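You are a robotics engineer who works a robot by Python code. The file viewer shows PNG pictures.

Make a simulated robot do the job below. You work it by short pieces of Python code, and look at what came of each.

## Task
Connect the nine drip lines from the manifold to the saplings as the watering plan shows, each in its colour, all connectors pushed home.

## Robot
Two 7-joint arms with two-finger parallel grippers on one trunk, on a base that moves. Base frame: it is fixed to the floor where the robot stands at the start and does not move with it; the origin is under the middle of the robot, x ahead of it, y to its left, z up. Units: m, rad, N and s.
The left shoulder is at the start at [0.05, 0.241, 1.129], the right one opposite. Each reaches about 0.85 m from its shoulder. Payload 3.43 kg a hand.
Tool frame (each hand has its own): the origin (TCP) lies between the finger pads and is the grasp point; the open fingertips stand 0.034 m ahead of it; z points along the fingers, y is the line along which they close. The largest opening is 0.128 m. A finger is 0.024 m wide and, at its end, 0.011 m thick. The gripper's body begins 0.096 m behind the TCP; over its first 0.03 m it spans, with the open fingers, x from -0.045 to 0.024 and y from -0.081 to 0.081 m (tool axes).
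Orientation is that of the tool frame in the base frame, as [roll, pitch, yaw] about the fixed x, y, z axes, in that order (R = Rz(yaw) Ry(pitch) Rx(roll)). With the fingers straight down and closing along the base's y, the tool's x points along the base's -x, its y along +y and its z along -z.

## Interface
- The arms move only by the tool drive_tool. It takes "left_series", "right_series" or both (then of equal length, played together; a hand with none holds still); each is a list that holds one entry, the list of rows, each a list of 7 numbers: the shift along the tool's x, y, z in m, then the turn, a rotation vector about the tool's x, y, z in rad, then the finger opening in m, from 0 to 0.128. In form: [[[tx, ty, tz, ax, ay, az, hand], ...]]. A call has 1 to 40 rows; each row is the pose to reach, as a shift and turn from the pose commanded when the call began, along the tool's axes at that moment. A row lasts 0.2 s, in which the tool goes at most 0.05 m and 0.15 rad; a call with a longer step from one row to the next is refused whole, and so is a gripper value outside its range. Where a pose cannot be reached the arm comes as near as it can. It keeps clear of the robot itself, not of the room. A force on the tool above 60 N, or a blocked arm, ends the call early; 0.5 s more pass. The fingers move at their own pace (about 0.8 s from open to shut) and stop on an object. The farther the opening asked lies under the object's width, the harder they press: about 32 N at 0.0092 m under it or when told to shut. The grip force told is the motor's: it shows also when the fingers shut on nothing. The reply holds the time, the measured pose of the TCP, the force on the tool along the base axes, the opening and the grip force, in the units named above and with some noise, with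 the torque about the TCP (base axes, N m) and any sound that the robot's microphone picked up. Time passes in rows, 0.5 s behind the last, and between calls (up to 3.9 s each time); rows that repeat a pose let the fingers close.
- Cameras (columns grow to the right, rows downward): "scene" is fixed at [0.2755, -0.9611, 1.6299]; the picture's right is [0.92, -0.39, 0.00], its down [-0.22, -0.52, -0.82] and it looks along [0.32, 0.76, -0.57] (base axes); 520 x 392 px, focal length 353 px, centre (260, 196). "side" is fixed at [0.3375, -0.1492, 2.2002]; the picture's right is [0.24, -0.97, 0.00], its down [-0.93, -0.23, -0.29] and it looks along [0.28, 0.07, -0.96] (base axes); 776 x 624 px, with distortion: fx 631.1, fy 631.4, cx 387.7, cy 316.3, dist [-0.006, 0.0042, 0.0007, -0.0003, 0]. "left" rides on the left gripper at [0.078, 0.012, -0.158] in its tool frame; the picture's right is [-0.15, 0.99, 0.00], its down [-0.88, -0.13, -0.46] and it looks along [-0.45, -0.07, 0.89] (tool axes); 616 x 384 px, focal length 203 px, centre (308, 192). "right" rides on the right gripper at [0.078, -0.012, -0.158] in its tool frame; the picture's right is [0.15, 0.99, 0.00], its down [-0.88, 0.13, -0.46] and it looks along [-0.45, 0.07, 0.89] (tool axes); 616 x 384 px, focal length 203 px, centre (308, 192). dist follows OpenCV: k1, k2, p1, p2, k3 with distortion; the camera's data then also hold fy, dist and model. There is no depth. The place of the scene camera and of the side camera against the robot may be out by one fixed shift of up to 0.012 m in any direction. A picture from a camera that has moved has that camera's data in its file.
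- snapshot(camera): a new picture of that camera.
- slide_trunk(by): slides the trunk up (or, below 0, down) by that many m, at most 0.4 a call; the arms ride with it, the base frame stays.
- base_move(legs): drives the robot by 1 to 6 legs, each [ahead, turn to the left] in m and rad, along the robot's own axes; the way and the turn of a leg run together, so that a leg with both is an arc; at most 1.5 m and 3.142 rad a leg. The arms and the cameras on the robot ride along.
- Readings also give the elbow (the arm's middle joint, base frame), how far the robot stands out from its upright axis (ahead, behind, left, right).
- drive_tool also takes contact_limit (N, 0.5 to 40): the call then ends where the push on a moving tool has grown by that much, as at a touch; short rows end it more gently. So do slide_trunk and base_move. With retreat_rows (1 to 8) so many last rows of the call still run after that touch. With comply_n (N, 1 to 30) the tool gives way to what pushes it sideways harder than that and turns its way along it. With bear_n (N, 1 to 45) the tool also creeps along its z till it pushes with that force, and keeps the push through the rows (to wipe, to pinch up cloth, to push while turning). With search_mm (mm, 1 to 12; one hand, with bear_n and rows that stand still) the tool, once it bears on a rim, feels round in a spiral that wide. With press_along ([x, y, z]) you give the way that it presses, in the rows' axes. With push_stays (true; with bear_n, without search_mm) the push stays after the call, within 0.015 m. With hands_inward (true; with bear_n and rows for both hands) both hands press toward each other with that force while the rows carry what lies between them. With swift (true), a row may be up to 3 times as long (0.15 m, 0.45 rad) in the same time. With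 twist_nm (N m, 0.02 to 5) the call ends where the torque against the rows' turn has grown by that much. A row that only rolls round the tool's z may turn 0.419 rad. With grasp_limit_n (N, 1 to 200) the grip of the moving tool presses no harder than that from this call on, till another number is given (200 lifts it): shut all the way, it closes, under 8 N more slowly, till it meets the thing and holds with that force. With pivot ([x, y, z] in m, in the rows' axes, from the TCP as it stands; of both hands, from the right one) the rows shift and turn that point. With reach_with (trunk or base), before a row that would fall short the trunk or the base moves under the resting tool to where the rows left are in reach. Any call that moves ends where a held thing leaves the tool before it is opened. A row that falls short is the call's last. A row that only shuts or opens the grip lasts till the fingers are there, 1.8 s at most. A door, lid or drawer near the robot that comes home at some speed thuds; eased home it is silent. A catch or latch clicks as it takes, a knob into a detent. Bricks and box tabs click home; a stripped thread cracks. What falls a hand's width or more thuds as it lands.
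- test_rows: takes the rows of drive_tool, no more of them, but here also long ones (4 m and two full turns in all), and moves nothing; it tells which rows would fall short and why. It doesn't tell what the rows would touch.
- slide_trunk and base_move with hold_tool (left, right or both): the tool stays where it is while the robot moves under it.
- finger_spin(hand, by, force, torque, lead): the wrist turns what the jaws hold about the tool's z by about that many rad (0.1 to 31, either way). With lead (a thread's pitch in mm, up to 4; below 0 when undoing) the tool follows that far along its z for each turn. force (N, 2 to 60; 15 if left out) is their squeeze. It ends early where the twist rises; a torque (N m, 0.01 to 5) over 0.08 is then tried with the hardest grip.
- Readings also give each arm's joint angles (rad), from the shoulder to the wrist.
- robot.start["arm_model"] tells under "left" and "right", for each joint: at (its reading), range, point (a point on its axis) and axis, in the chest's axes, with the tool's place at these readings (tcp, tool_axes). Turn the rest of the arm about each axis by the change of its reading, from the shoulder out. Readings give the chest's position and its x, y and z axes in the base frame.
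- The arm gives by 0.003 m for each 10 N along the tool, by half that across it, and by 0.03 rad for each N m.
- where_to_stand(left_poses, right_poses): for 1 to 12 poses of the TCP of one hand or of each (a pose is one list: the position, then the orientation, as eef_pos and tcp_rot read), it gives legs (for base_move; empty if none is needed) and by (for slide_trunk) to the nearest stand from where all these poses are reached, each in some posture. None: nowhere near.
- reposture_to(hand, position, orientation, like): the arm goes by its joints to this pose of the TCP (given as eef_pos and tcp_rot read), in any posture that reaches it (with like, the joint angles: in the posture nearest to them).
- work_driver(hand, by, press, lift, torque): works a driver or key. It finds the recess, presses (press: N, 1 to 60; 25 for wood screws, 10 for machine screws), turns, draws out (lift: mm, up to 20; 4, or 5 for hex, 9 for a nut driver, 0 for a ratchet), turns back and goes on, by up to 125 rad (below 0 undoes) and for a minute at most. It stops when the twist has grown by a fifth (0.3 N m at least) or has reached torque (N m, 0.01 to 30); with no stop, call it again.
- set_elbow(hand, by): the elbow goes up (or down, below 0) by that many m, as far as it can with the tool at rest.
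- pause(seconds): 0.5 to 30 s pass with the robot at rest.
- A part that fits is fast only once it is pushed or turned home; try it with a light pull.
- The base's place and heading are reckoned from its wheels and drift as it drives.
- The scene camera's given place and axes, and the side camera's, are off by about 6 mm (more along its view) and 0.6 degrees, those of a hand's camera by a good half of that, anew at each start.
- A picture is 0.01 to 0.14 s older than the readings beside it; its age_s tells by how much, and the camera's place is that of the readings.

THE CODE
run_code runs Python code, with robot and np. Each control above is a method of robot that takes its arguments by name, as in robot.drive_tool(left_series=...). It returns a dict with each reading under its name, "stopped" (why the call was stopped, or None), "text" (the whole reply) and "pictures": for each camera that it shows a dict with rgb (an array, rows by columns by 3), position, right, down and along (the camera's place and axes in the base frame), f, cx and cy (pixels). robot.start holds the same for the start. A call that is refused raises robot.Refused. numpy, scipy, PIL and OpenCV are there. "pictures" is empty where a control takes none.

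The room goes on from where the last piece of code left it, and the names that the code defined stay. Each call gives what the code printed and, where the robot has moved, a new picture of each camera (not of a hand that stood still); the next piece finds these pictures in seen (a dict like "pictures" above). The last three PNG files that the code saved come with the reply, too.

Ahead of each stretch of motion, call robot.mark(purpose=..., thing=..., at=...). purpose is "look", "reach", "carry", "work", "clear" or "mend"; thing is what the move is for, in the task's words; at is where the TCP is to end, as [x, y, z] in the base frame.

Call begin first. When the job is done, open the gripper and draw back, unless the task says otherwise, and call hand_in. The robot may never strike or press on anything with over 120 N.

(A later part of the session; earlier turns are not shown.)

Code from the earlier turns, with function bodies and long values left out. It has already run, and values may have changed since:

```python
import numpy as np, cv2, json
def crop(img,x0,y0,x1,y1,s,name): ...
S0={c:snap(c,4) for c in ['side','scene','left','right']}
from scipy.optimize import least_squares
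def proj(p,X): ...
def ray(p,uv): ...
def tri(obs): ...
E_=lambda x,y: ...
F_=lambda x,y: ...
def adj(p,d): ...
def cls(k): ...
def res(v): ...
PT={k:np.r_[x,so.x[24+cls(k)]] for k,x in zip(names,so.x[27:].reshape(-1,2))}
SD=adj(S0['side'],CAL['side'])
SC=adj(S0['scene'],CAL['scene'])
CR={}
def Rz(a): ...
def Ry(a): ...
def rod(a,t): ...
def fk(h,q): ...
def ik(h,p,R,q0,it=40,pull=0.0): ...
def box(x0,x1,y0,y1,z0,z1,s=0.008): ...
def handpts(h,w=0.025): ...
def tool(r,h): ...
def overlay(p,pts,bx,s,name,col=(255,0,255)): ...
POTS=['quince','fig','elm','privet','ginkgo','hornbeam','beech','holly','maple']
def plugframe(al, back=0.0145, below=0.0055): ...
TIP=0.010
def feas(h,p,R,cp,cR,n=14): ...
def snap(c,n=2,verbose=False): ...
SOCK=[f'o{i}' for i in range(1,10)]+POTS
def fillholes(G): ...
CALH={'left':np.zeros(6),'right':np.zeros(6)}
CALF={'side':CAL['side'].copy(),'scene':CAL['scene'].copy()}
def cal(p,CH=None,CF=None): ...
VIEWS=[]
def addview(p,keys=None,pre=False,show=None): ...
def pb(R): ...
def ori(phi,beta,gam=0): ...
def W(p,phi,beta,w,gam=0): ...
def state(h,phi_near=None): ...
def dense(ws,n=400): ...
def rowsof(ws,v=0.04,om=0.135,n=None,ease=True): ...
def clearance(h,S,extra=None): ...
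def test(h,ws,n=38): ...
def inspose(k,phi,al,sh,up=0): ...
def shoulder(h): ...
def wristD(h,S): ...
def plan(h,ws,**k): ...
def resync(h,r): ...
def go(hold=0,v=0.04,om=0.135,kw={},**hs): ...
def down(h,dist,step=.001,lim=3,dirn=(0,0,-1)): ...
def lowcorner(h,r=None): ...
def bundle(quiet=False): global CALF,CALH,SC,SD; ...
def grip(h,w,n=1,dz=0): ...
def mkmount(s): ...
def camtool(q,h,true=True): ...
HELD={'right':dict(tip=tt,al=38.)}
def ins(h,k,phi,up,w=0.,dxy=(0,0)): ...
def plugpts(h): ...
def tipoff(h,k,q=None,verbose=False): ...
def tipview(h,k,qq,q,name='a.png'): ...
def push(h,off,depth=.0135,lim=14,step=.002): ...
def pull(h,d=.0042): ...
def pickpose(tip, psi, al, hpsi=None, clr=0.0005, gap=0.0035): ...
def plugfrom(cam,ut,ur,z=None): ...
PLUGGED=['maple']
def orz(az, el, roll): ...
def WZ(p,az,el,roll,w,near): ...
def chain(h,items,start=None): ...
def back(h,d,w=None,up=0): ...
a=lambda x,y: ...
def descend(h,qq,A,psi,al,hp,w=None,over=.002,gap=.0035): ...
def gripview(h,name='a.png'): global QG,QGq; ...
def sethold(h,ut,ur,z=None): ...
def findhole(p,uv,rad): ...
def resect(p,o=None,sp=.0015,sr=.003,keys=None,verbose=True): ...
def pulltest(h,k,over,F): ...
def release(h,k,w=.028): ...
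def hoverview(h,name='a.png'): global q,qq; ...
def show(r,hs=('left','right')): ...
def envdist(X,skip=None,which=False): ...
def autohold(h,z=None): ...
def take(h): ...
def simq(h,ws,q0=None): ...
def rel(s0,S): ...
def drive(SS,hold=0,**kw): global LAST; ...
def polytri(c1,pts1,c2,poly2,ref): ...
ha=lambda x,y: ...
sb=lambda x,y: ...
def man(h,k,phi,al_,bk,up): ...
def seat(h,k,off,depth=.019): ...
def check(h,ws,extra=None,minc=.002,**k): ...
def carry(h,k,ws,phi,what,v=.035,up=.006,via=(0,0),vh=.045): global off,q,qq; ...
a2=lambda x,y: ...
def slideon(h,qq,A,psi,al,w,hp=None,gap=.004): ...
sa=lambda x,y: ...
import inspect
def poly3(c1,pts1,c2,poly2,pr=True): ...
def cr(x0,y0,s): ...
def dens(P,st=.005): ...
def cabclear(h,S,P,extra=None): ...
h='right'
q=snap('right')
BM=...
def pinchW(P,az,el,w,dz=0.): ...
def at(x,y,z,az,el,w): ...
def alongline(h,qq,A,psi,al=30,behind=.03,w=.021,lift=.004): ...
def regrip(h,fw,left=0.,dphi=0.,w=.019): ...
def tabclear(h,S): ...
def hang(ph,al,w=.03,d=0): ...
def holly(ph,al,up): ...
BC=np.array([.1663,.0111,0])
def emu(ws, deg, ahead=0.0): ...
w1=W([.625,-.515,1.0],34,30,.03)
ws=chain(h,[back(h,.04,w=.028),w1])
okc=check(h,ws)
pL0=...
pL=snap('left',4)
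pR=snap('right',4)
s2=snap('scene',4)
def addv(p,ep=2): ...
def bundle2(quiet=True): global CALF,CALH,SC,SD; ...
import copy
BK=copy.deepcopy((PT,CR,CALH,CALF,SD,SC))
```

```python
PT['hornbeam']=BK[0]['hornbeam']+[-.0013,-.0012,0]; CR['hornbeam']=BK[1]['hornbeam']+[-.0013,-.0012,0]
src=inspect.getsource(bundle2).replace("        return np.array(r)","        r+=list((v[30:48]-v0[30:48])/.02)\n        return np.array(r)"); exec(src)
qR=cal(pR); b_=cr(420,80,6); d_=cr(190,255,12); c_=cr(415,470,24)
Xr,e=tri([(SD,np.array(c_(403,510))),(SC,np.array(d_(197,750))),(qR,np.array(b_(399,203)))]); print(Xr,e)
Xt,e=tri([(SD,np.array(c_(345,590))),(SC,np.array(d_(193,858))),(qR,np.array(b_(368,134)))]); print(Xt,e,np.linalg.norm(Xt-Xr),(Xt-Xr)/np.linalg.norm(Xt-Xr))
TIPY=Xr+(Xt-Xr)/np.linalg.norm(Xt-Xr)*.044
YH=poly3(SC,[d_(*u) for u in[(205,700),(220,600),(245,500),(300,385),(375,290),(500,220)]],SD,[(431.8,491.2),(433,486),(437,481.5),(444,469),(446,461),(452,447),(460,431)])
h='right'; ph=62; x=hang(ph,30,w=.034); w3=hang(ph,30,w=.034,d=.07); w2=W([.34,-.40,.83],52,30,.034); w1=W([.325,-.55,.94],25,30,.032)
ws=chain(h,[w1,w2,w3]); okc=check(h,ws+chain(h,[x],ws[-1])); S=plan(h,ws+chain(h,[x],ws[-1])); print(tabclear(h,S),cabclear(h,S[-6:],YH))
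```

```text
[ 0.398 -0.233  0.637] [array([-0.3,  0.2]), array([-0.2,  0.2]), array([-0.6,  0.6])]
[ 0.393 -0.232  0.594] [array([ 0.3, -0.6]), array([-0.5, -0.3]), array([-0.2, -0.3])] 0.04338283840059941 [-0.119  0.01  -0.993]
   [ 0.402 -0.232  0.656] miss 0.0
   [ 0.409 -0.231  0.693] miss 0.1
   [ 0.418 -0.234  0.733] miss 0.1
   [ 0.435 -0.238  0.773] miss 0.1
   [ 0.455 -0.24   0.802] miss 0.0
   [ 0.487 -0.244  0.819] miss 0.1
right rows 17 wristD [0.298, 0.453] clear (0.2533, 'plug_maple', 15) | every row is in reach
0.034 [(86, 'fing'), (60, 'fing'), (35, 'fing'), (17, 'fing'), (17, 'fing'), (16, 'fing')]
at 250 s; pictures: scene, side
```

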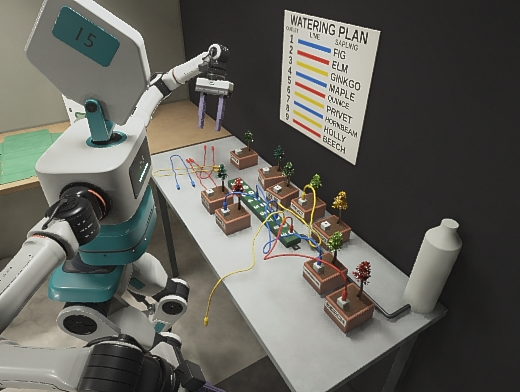

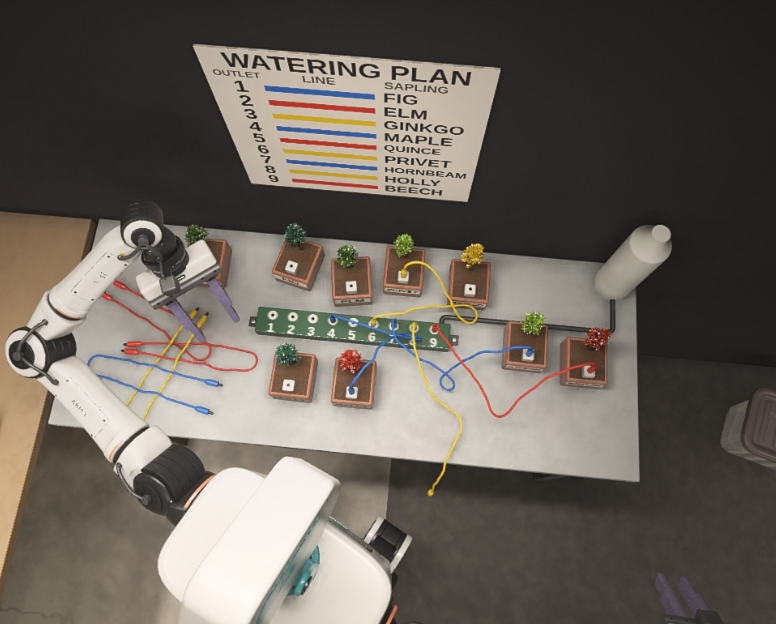

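```python
dh=np.array([np.cos(np.radians(ph)),np.sin(np.radians(ph)),0])
x=hang(ph,30,w=.034); w3=x.copy(); w3[:3]+=-dh*.055+[0,0,.03]; w2=W([.335,-.41,.80],52,30,.034)
ws=chain(h,[w1,w2,w3])
if check(h,ws+chain(h,[x],ws[-1])):
    robot.mark(purpose='reach',thing='hanging connector of the yellow line',at=x[:3].tolist())
    go(right=ws); pH1=snap('right',4); qH1=cal(pH1); print(proj(qH1,[Xr,TIPY])); overlay(dict(qH1,rgb=pH1['rgb']),np.array([Xr,TIPY]),(260,110,360,210),12,'a.png',(255,0,255))
```

```text
right rows 17 wristD [0.322, 0.453] clear (0.2533, 'plug_maple', 15) | every row is in reach
t 253.5 right [ 0.358 -0.296  0.671] [61.6 30.3  0.3] F [-0.3, 0.3, 0.9] w 0.0344 q [1.22, 1.28, -2.12, 2.08, -1.76, 0.44, 2.42]
[[298.668 196.064]
 [305.31  168.226]]
at 253 s; pictures: scene, right, side, a.png
```

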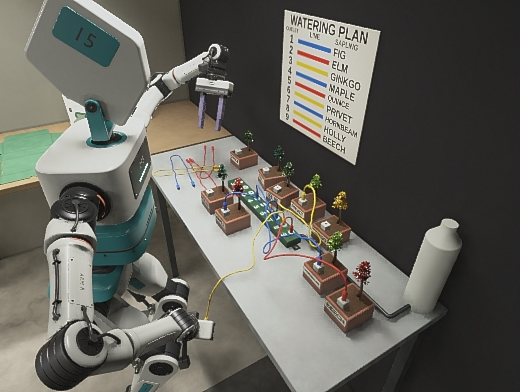

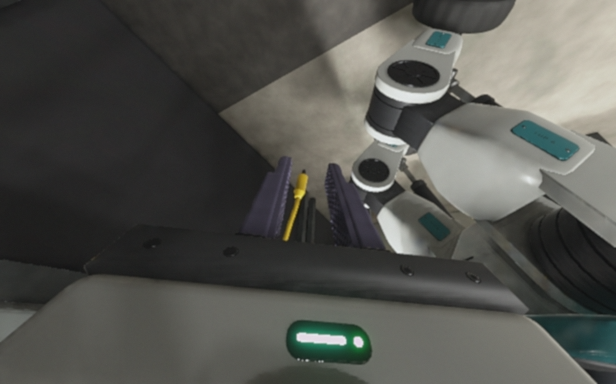

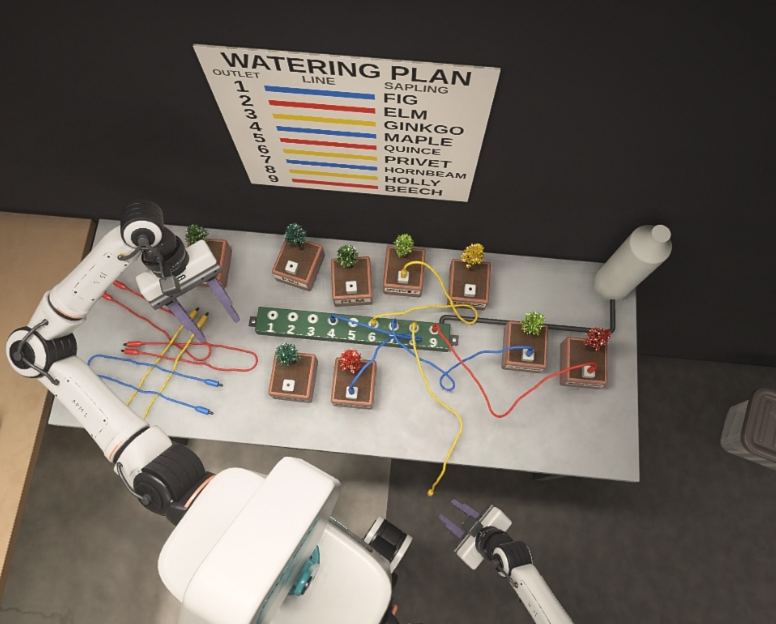

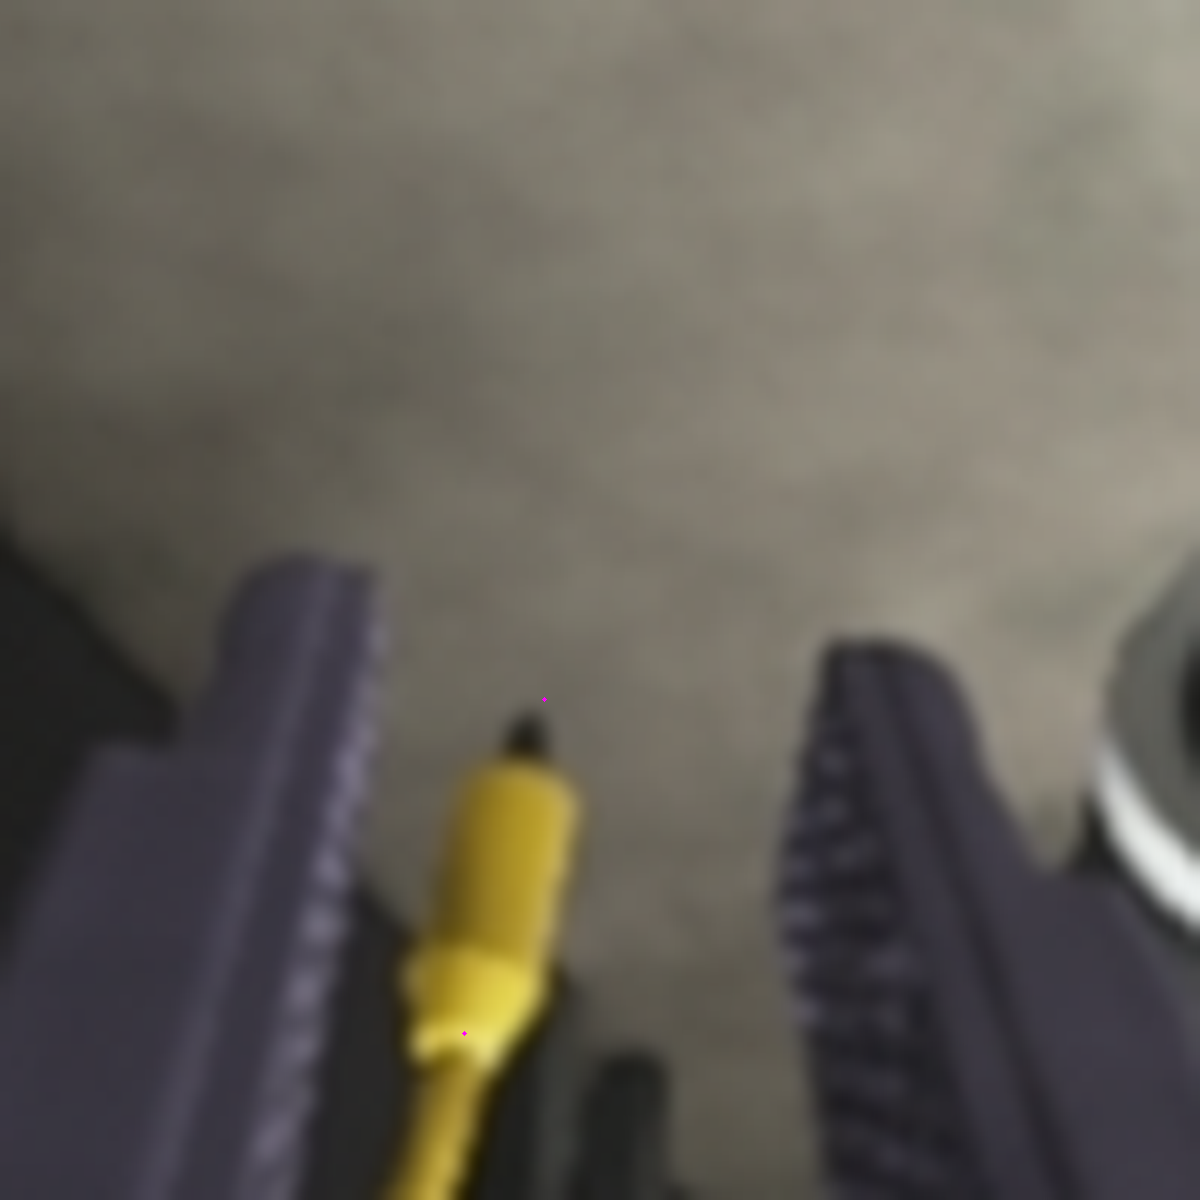

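```python
e_=cr(260,110,12); s=snap('side',6)
pt,Rt=camtool(qH1,h); w=.0344
F=np.array([[sx*.012,sy*(w/2+t),.034] for sx in(-1,1) for sy in(-1,1) for t in(0,.008)])@Rt.T+pt
Xr2,e=tri([(SD,np.array(c_(403,510))),(qH1,np.array(e_(457,1058)))]); print(Xr2,e)
Xt2,e=tri([(SD,np.array(c_(345,590))),(qH1,np.array(e_(530,712)))]); print(Xt2,e,np.linalg.norm(Xt2-Xr2),(Xt2-Xr2)/np.linalg.norm(Xt2-Xr2))
overlay(dict(SD,rgb=s['rgb']),np.vstack([F,Xr2,Xt2]),(420,480,480,535),18,'c.png',(0,255,0))
```

```text
[ 0.398 -0.233  0.64 ] [array([-0.,  0.]), array([-0.1, -0. ])]
[ 0.392 -0.232  0.595] [array([ 0.4, -0.5]), array([1.1, 0. ])] 0.04521139329567375 [-0.129  0.017 -0.991]
at 253 s; pictures: c.png
```

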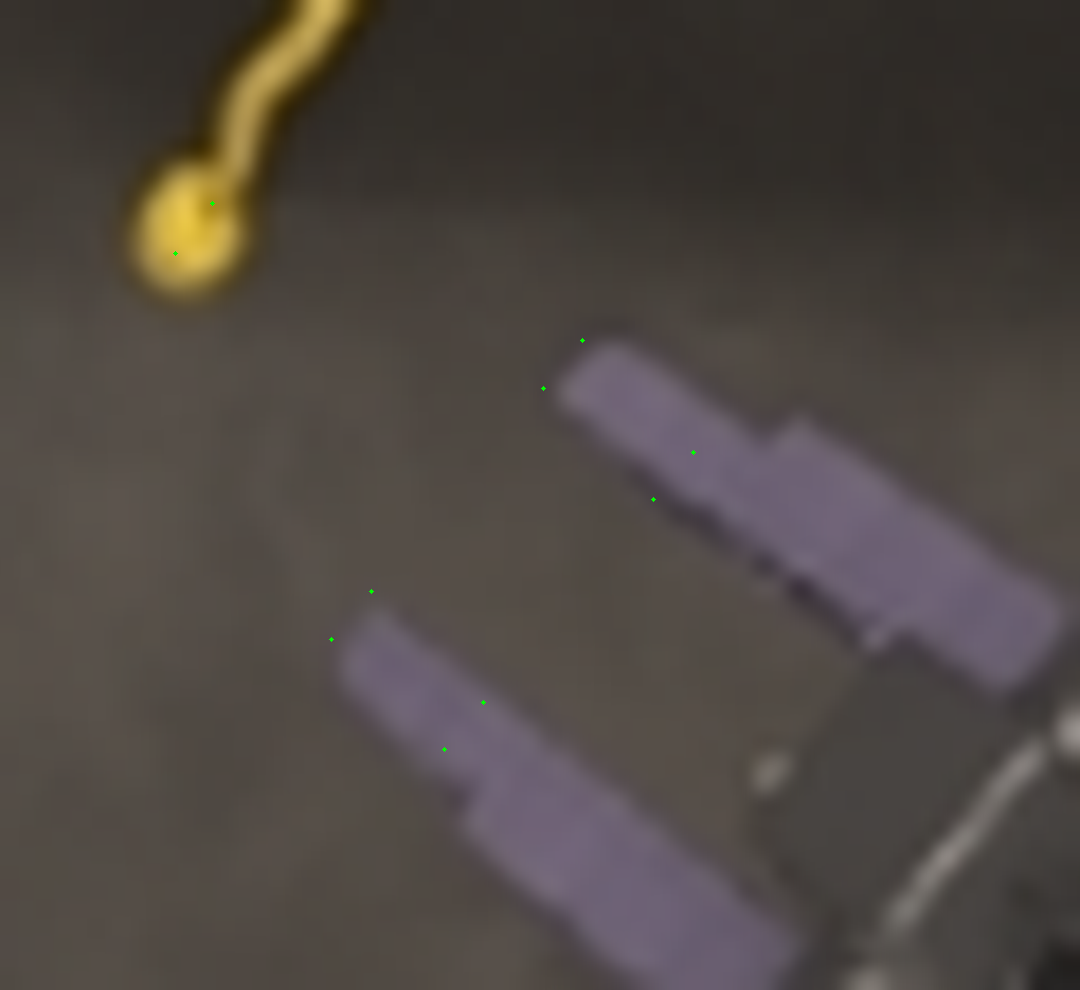

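```python
dy=np.array([-.125,.013,-.992]); dy/=np.linalg.norm(dy); al=30.5; R=ori(62,27.8)
sh,dd=plugframe(al,0.024*np.sin(np.radians(al))+.0042,.0085); cen=Xr2+dy*.0215   # middle of the body
p=cen-R@(sh-dd*.0125); pt,Rt=camtool(qH1,h); s=state(h)
x=chain(h,[W(s[:3]+p-pt,62,27.8,.028)])[0]; xm=x.copy(); xm[:3]+=-dh*.022+[0,0,.008]; xm[6]=.034
print(x,sh,dd,R@dd)
if check(h,[xm,x]):
    go(right=[xm,x],v=.02); pH2=snap('right',4); qH2=cal(pH2); pt,Rt=camtool(qH2,h); print('tcp-plan',(pt-p)*1000)
    overlay(dict(qH2,rgb=pH2['rgb']),np.array([Xr2,Xr2+dy*.044,pt+Rt@(sh+dd*TIP)]),(260,130,360,230),12,'a.png',(255,0,255))
    s_=snap('side',6); overlay(dict(SD,rgb=s_['rgb']),np.vstack([Xr2]),(410,470,470,525),18,'c.png',(0,255,0))
```

```text
[   0.387   -0.251    0.647 -298.      27.8      0.       0.028] [0.004 0.    0.044] [0.508 0.    0.862] [-0.022 -0.042 -0.999]
right rows 4 wristD [0.344, 0.353] clear (0.2534, 'plug_maple', 2) | every row is in reach
t 255.0 right [ 0.387 -0.251  0.647] [61.7 27.8  0.2] F [-0.5, -0.2, 0.8] w 0.0277 q [1.07, 1.08, -1.98, 2.04, -2.09, 0.52, 2.82]
tcp-plan [ 0.001 -0.697  0.879]
at 255 s; pictures: scene, right, side, a.png, c.png
```

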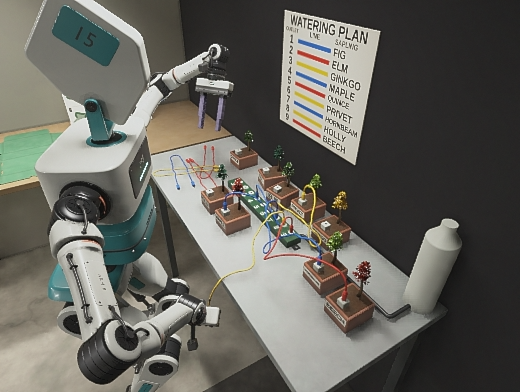

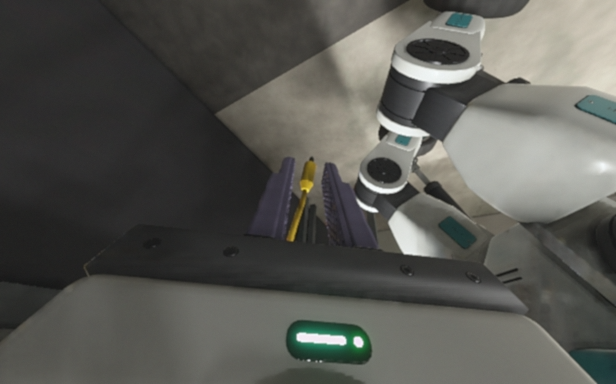

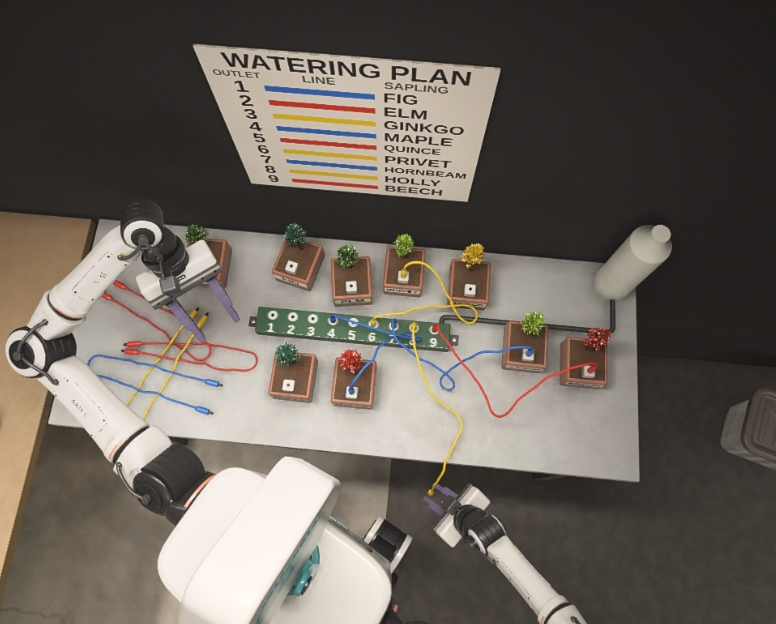

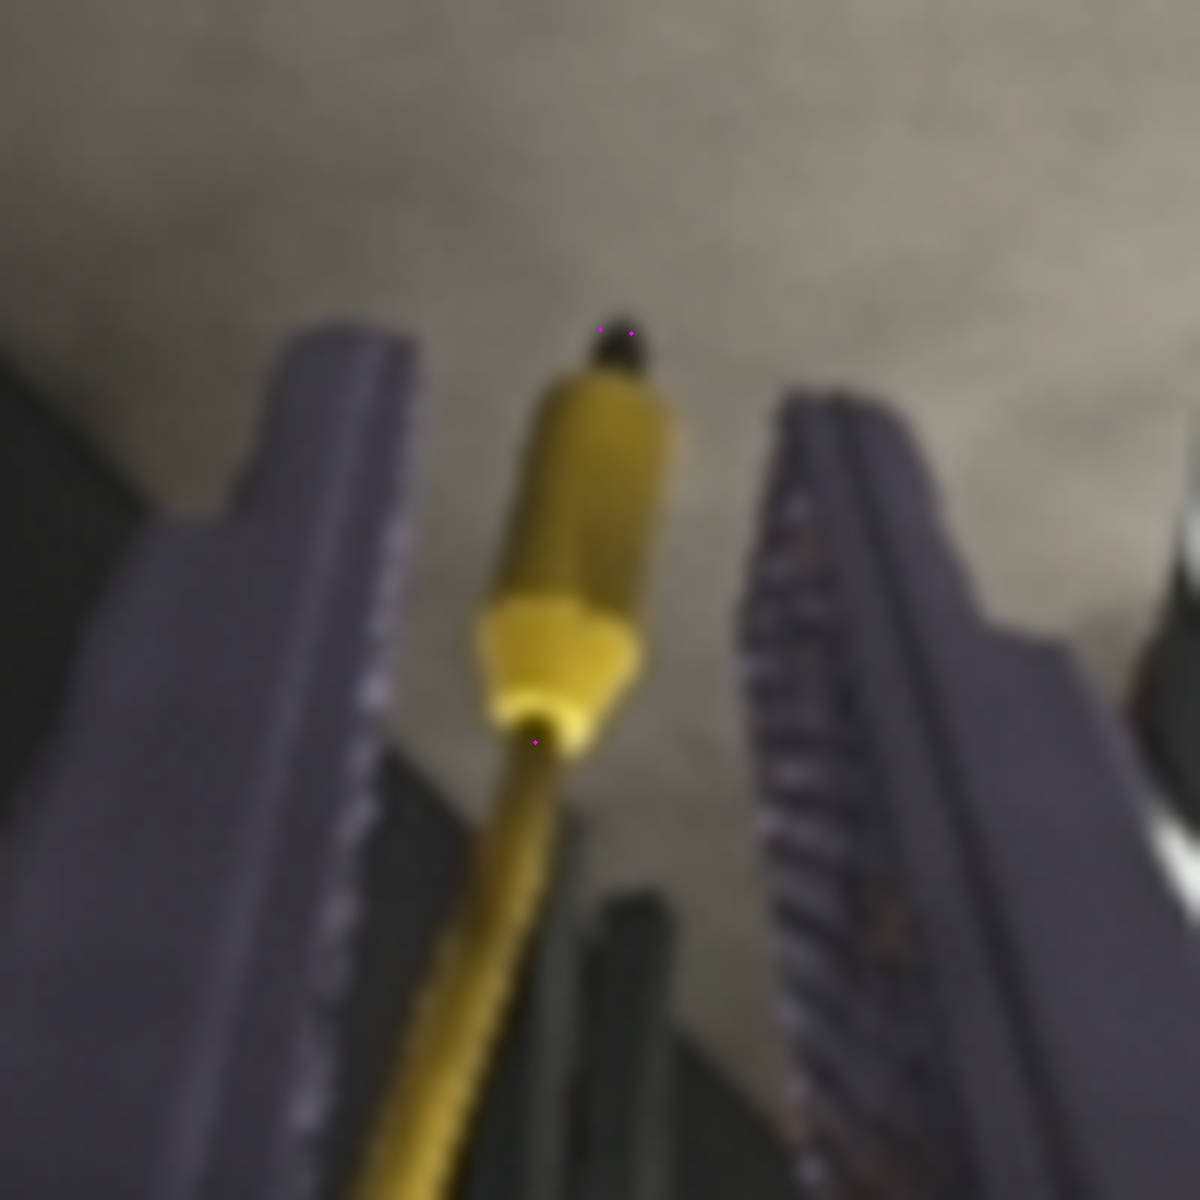

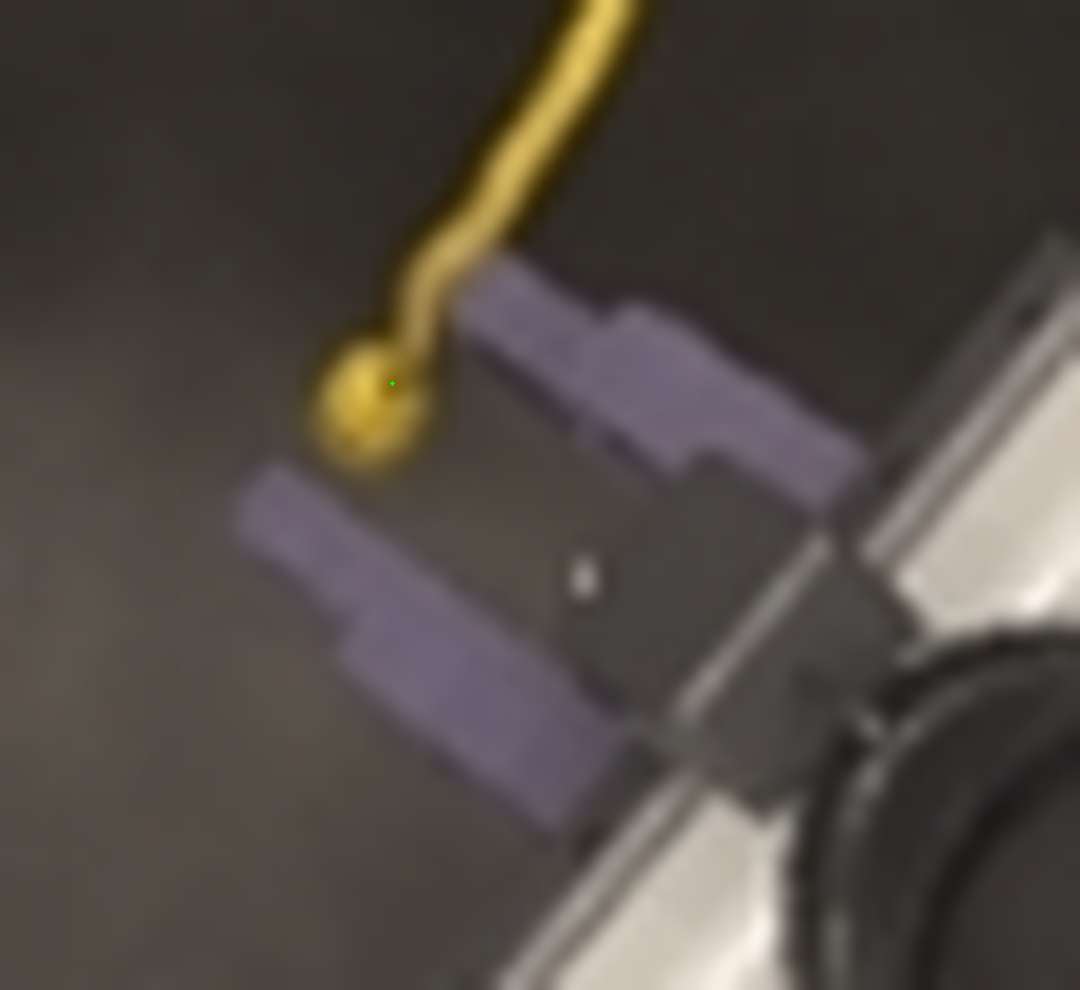

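```python
s=state(h); s1=s.copy(); s1[:3]+=dh*.002+[0,0,-.0006]; s1[6]=.02; s2=s1.copy(); s2[6]=0
r=drive({h:np.array([s1,s1,s2])}); show(r,[h])
pH3=snap('right',4); qH3=cal(pH3); pt,Rt=camtool(qH3,h); HELD[h]=dict(tip=sh+dd*TIP,al=al)
P2=np.array([pt+Rt@(sh+dd*TIP),pt+Rt@(sh-dd*.034),pt+Rt@(sh-dd*.0125)])
overlay(dict(qH3,rgb=pH3['rgb']),P2[:2],(260,130,360,230),12,'a.png',(255,0,255))
s_=snap('side',6); overlay(dict(SD,rgb=s_['rgb']),P2[1:],(410,470,470,525),18,'c.png',(0,255,0))
```

```text
t 256.1 right [ 0.389 -0.247  0.646] [61.7 27.8  0.2] F [0.24, 0.32, -0.07] w 0.0118 q [1.06, 1.07, -1.98, 2.04, -2.1, 0.52, 2.83]
at 256 s; pictures: scene, right, side, a.png, c.png
```

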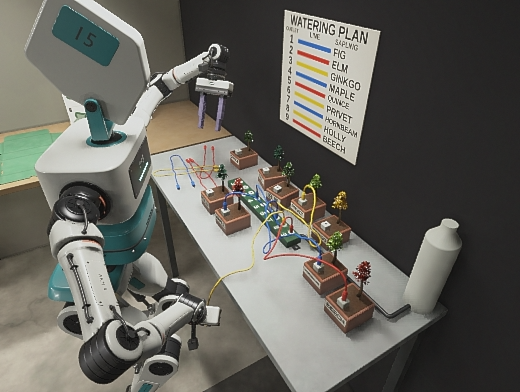

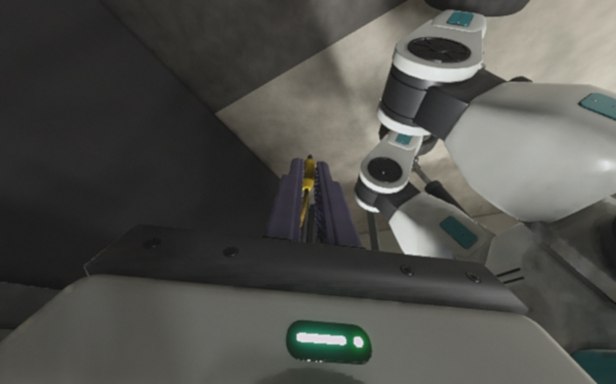

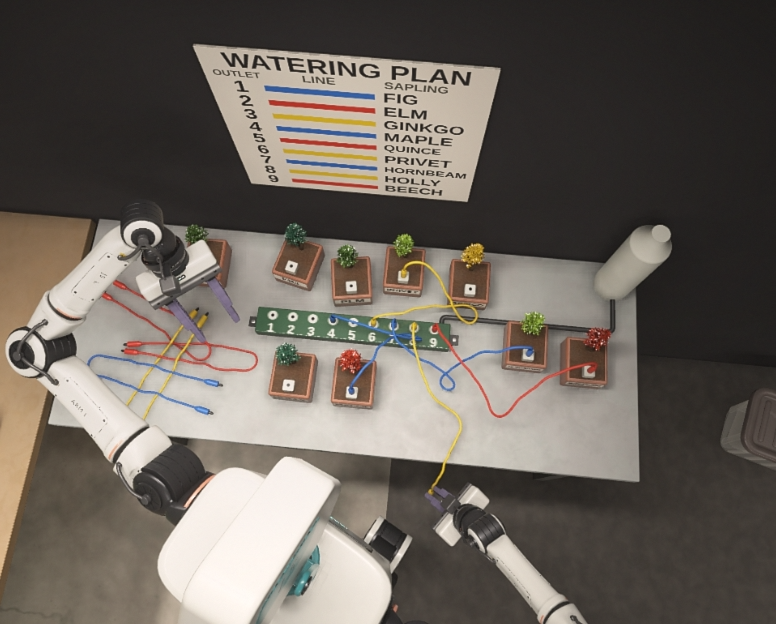

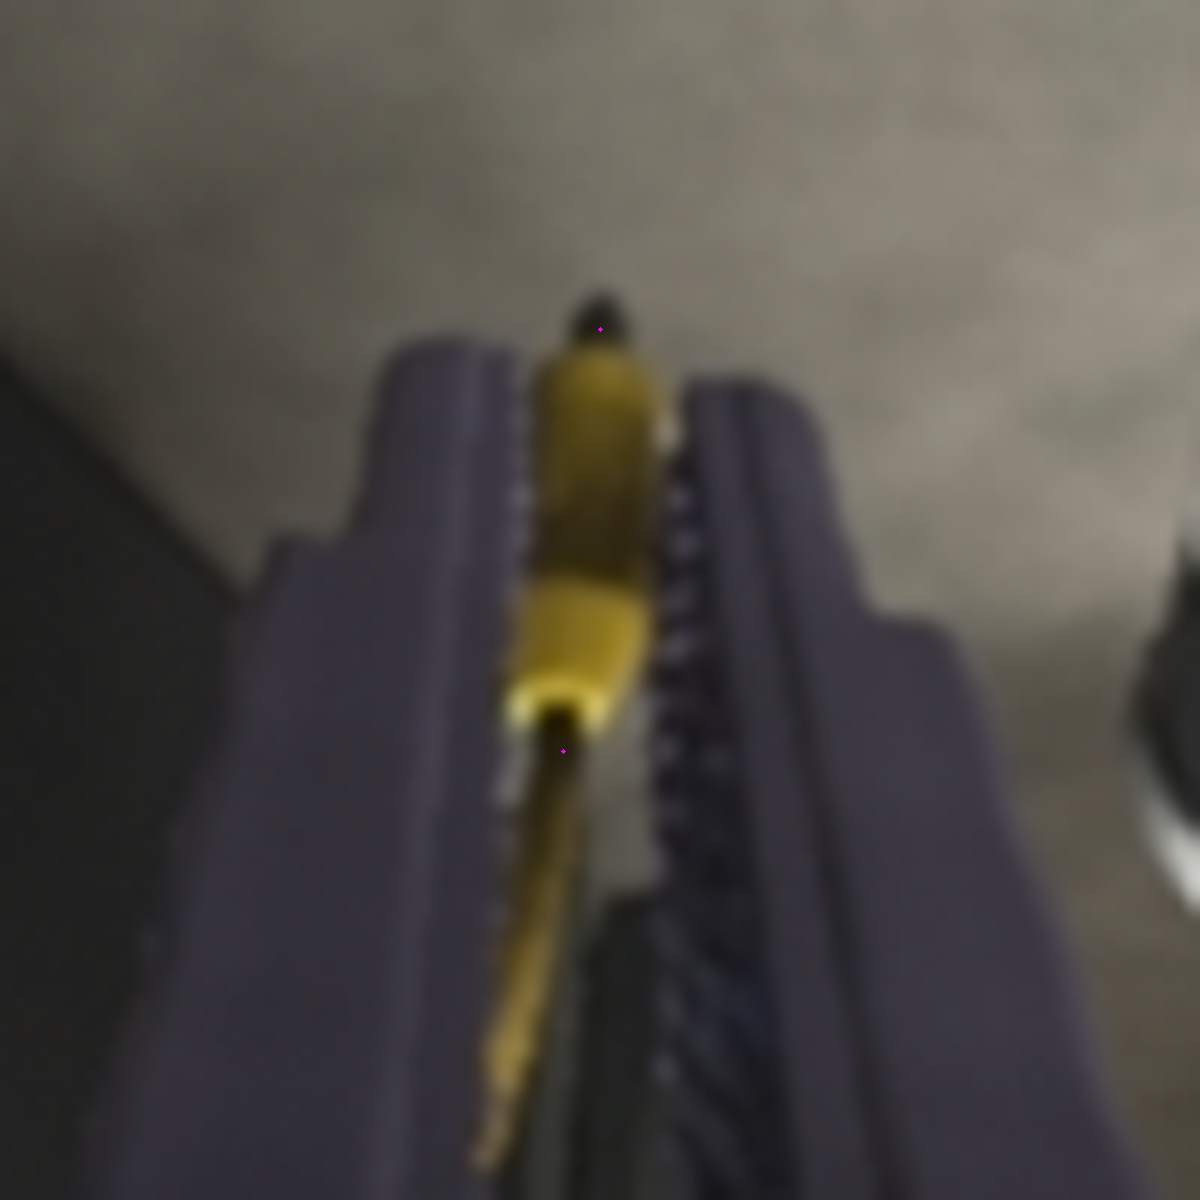

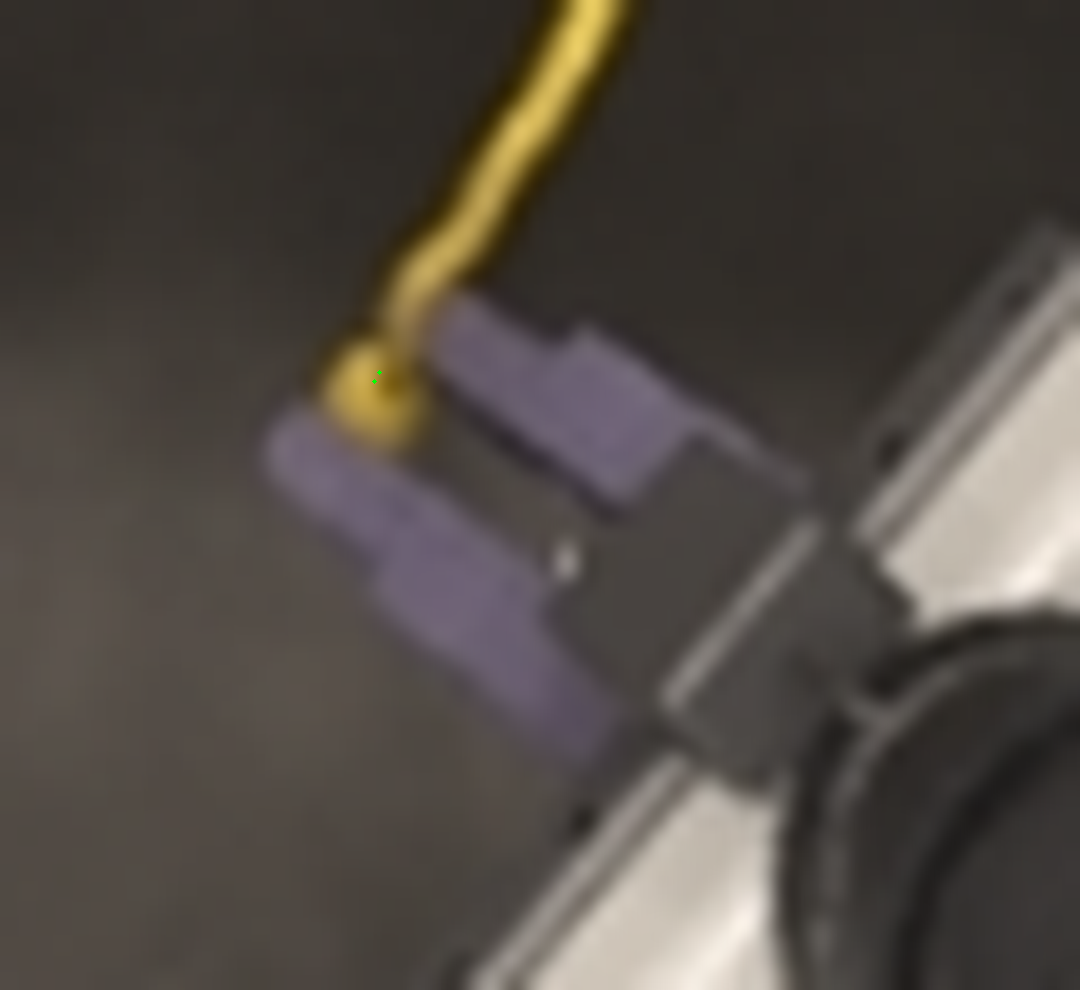

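```python
e_=cr(260,130,12); c_=cr(410,470,18)
Xr3,e=tri([(SD,np.array(c_(387,382))),(qH3,np.array(e_(558,719)))]); rt=Rt.T@(Xr3-pt); print('rear',rt,e,'plan',sh-dd*.034)
rv=Rt.T@ray(qH3,np.array(e_(601,296))); c0=Rt.T@(qH3['position']-pt)
for a_ in (27,29,30.5,32,34):
    d2=np.array([np.sin(np.radians(a_)),0,np.cos(np.radians(a_))]); M=np.c_[d2[[0,2]],-rv[[0,2]]]; L_,t_=np.linalg.solve(M,(c0-rt)[[0,2]]); print(a_,round(L_,4),c0+rv*t_)
d2=dd; L_,t_=np.linalg.solve(np.c_[d2[[0,2]],-rv[[0,2]]],(c0-rt)[[0,2]]); HELD[h]=dict(tip=c0+rv*t_,al=al)
ws=[W([.383,-.262,.74],68,33,0),W([.40,-.25,.87],80,40,0),W([.46,-.14,.99],88,40,0),W([.50,.0,1.035],85,35,0)]
SKIP='holly'; wc=chain(h,ws+[ins(h,'holly',78,.045,dxy=(-.006,0)),ins(h,'holly',78,.006)]); check(h,wc,extra=plugpts(h)); S=plan(h,wc); print(tabclear(h,S),min(cabclear(h,S,BM,plugpts(h)))); SKIP=None
```

```text
rear [-0.011 -0.     0.015] [array([ 0.1, -0.2]), array([0.5, 0. ])] plan [-0.014  0.     0.015]
27 0.0472 [ 0.01  -0.     0.057]
29 0.0455 [ 0.011 -0.     0.055]
30.5 0.0444 [ 0.011 -0.     0.054]
32 0.0434 [ 0.012 -0.     0.052]
34 0.0421 [ 0.012 -0.     0.05 ]
right rows 21 wristD [0.3, 0.429] clear (0.006, 's_holly', 19) | every row is in reach
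0.029 (73, 'fing')
at 256 s; pictures: scene, side
```

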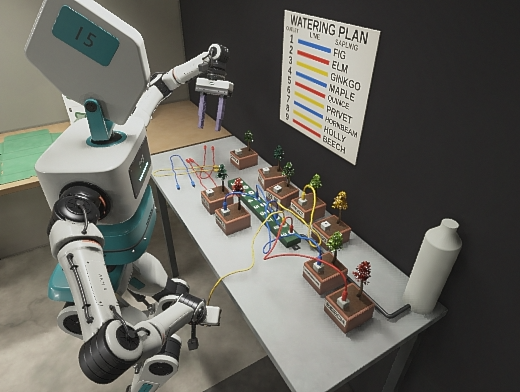

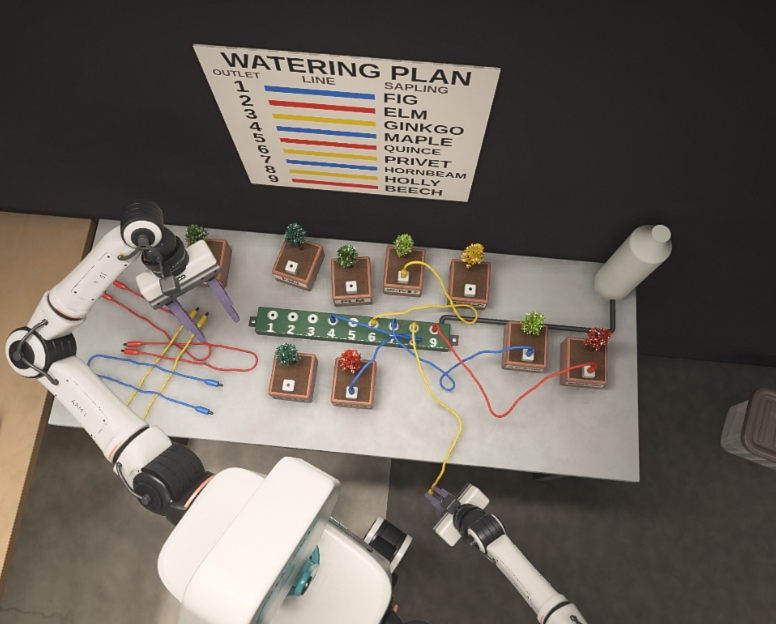

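```python
SKIP='holly'; print(carry(h,'holly',ws,78,'yellow line',via=(-.006,0))); SKIP=None
pl=snap('left',3); crop(pl['rgb'],220,70,340,180,10,'b.png')
```

```text
right rows 21 wristD [0.3, 0.429] clear (-0.0014, 's_holly', 19) | every row is in reach
right rows 21 wristD [0.3, 0.429] clear (0.006, 's_holly', 19) | every row is in reach
t 261.2 right [0.522 0.108 0.938] [77.8 30.5 -0. ] F [0.4, -0.5, 0.3] w 0.0118 q [2.14, -0.15, -1.98, 1.72, -0.9, 0.54, 2.96]
tip - hole [-2.4  1.8  4.1] holes seen ['o1', 'o2', 'o3', 'fig', 'holly'] lean [78.1 30.6 -0.2]
True
at 261 s; pictures: scene, right, side, a.png, b.png
```

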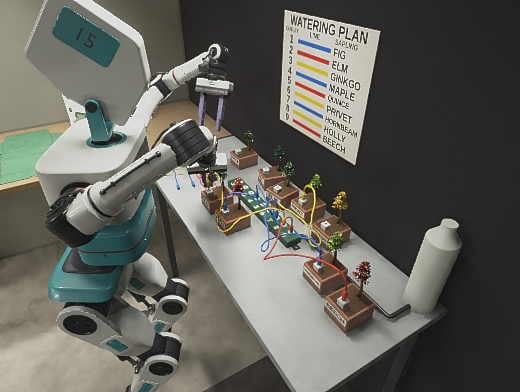

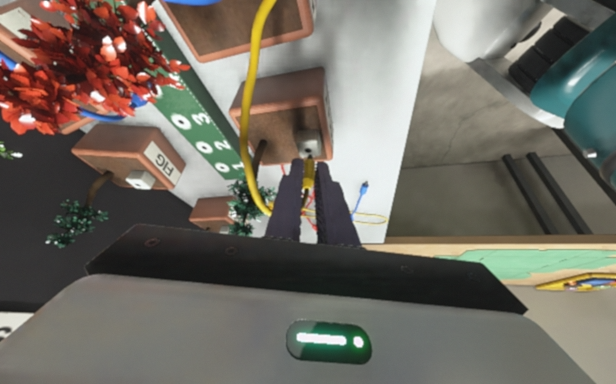

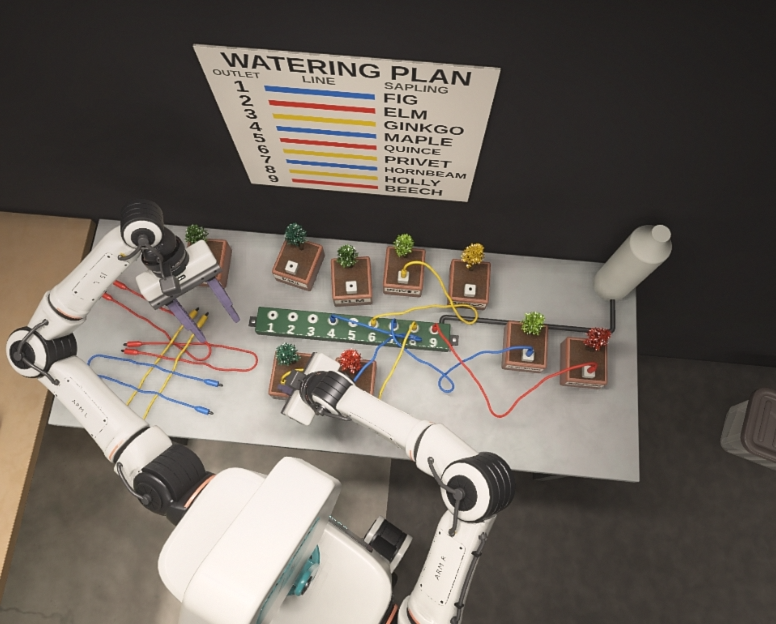

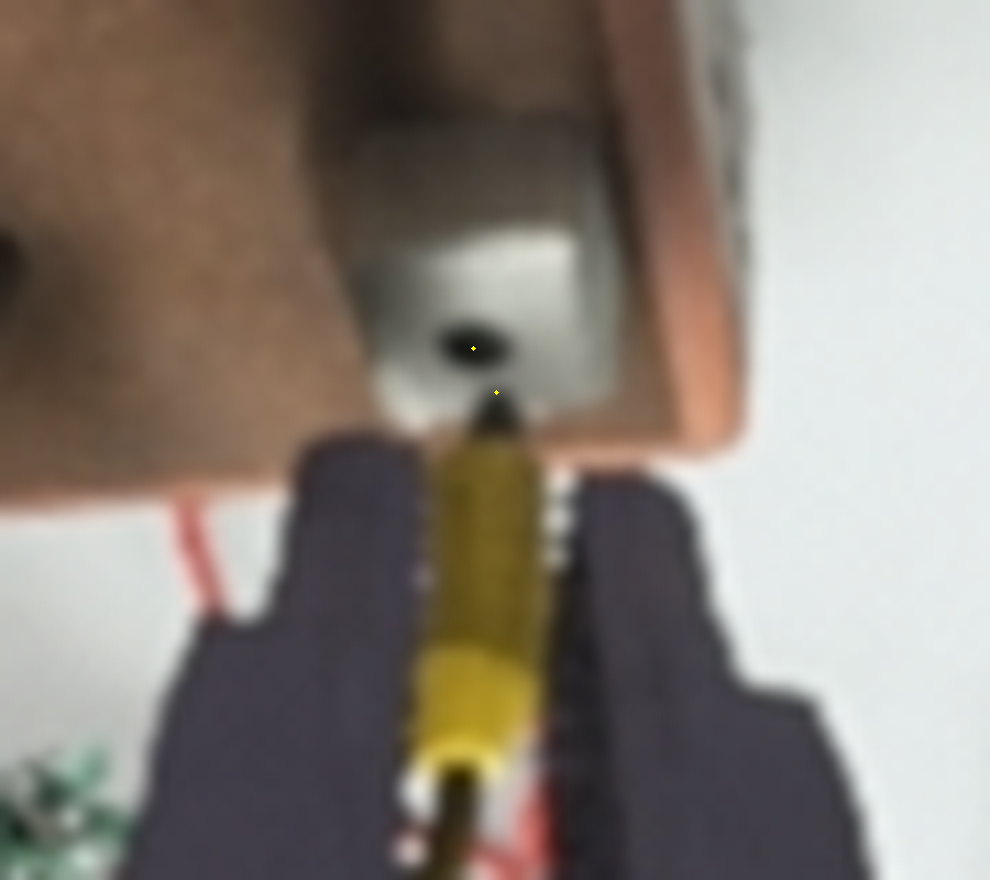

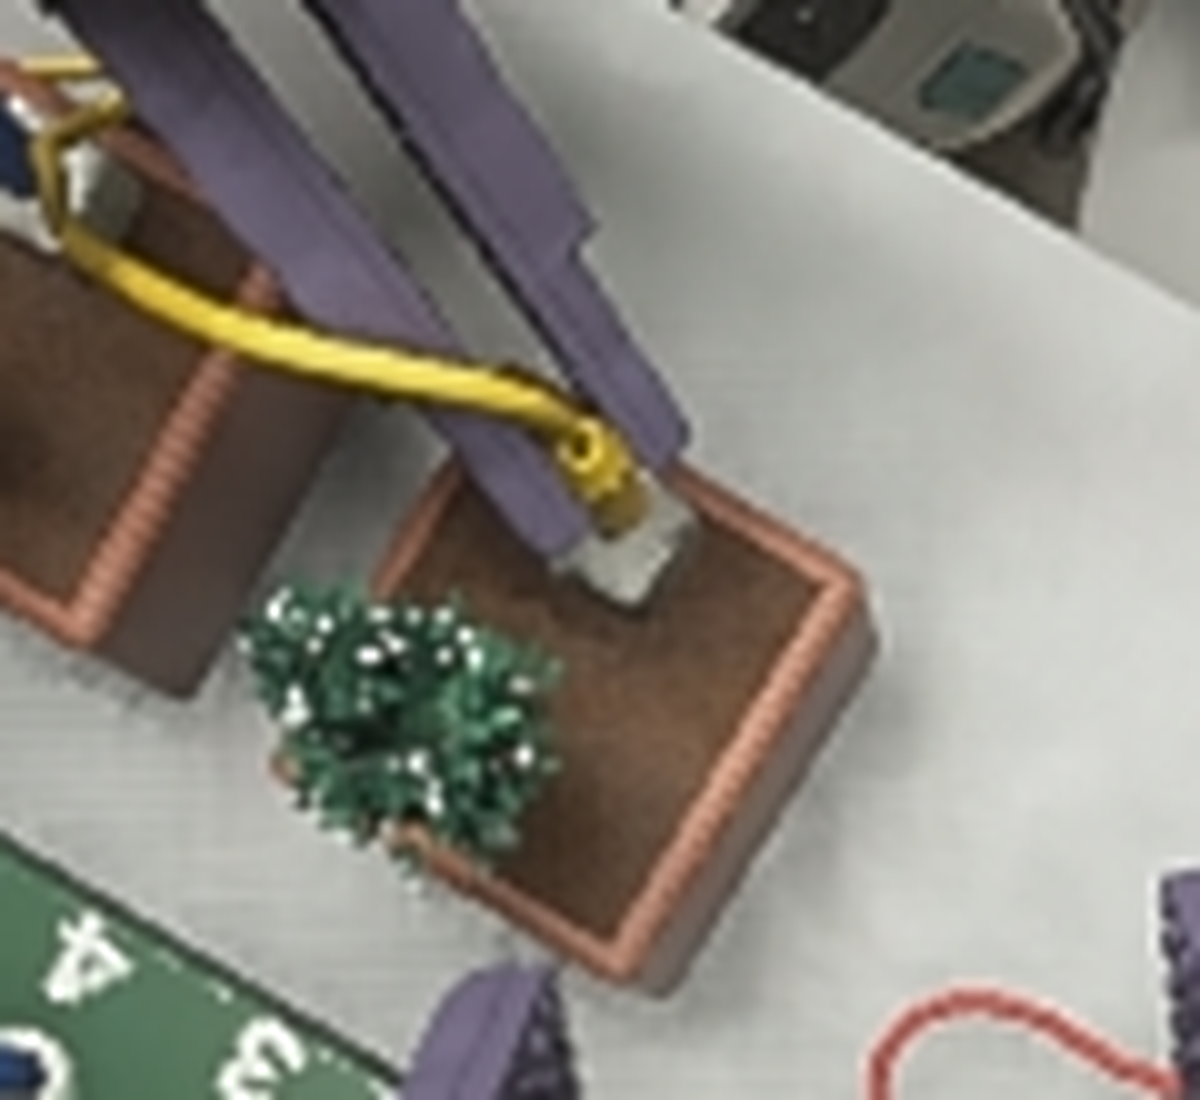

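```python
addv(q); bundle2(); off,qq,q=tipoff(h,'holly')
SKIP='holly'; ok=seat(h,'holly',off); SKIP=None; print(ok)
```

```text
right {'o1': (-0.4, 0.5), 'o2': (-0.4, 0.6), 'o3': (-0.5, 0.8), 'fig': (-0.3, 0.6), 'holly': (-0.9, 0.8)}
cost 36.5 n 384 change mm {'o1': [0.5, 0.5, 0.1], 'o2': [0.5, 0.5, 0.1], 'o3': [0.5, 0.5, 0.1], 'o4': [0.5, 0.5, 0.1], 'o5': [0.5, 0.5, 0.1], 'o6': [0.5, 0.5, 0.1], 'o7': [0.5, 0.5, 0.1], 'o8': [0.5, 0.5, 0.1], 'o9': [0.5, 0.5, 0.1], 'quince': [0.4, 0.5, 0.1], 'fig': [0.5, 0.5, 0.1], 'elm': [0.5, 0.5, 0.1], 'privet': [0.5, 0.5, 0.1], 'ginkgo': [0.5, 0.5, 0.1], 'hornbeam': [0.0, 0.0, -0.1], 'beech': [0.5, 0.5, 0.1], 'holly': [0.5, 0.5, 0.1], 'maple': [0.5, 0.5, 0.1]}
pre [[ 0.887  0.277  0.766]
 [-0.769 -0.67  -0.585]] mount [ 1.583  1.153  0.103 -3.4    2.155  1.87 ] [-1.104  2.533  5.814 -1.448  2.048  1.518]
tip - hole [-2.2  1.9  4.1] holes seen ['o1', 'o2', 'o3', 'fig', 'holly'] lean [78.1 30.6 -0.2]
t 263.9 right [0.526 0.105 0.921] [78.  31.3 -0. ] F [-5.6, -1.7, 14.6] w 0.0118 q [2.17, -0.18, -2.06, 1.71, -0.76, 0.45, 2.84]
   {'heard': 'snap'}
tip - hole [  1.5   1.  -11.6] holes seen ['o1', 'o2', 'o3', 'fig', 'elm'] lean [78.1 31.3  0. ]
t 264.8 right [0.526 0.106 0.921] [78.  30.6  0.1] F [-1.93, 1.16, -2.09] w 0.0118 q [2.18, -0.19, -2.06, 1.71, -0.76, 0.46, 2.84]
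tip - hole [  0.6  -0.4 -10.5] holes seen ['o1', 'o2', 'o3', 'fig'] lean [78.2 30.7  0. ]
heard snap holds True
True
at 265 s; pictures: scene, right, side
```

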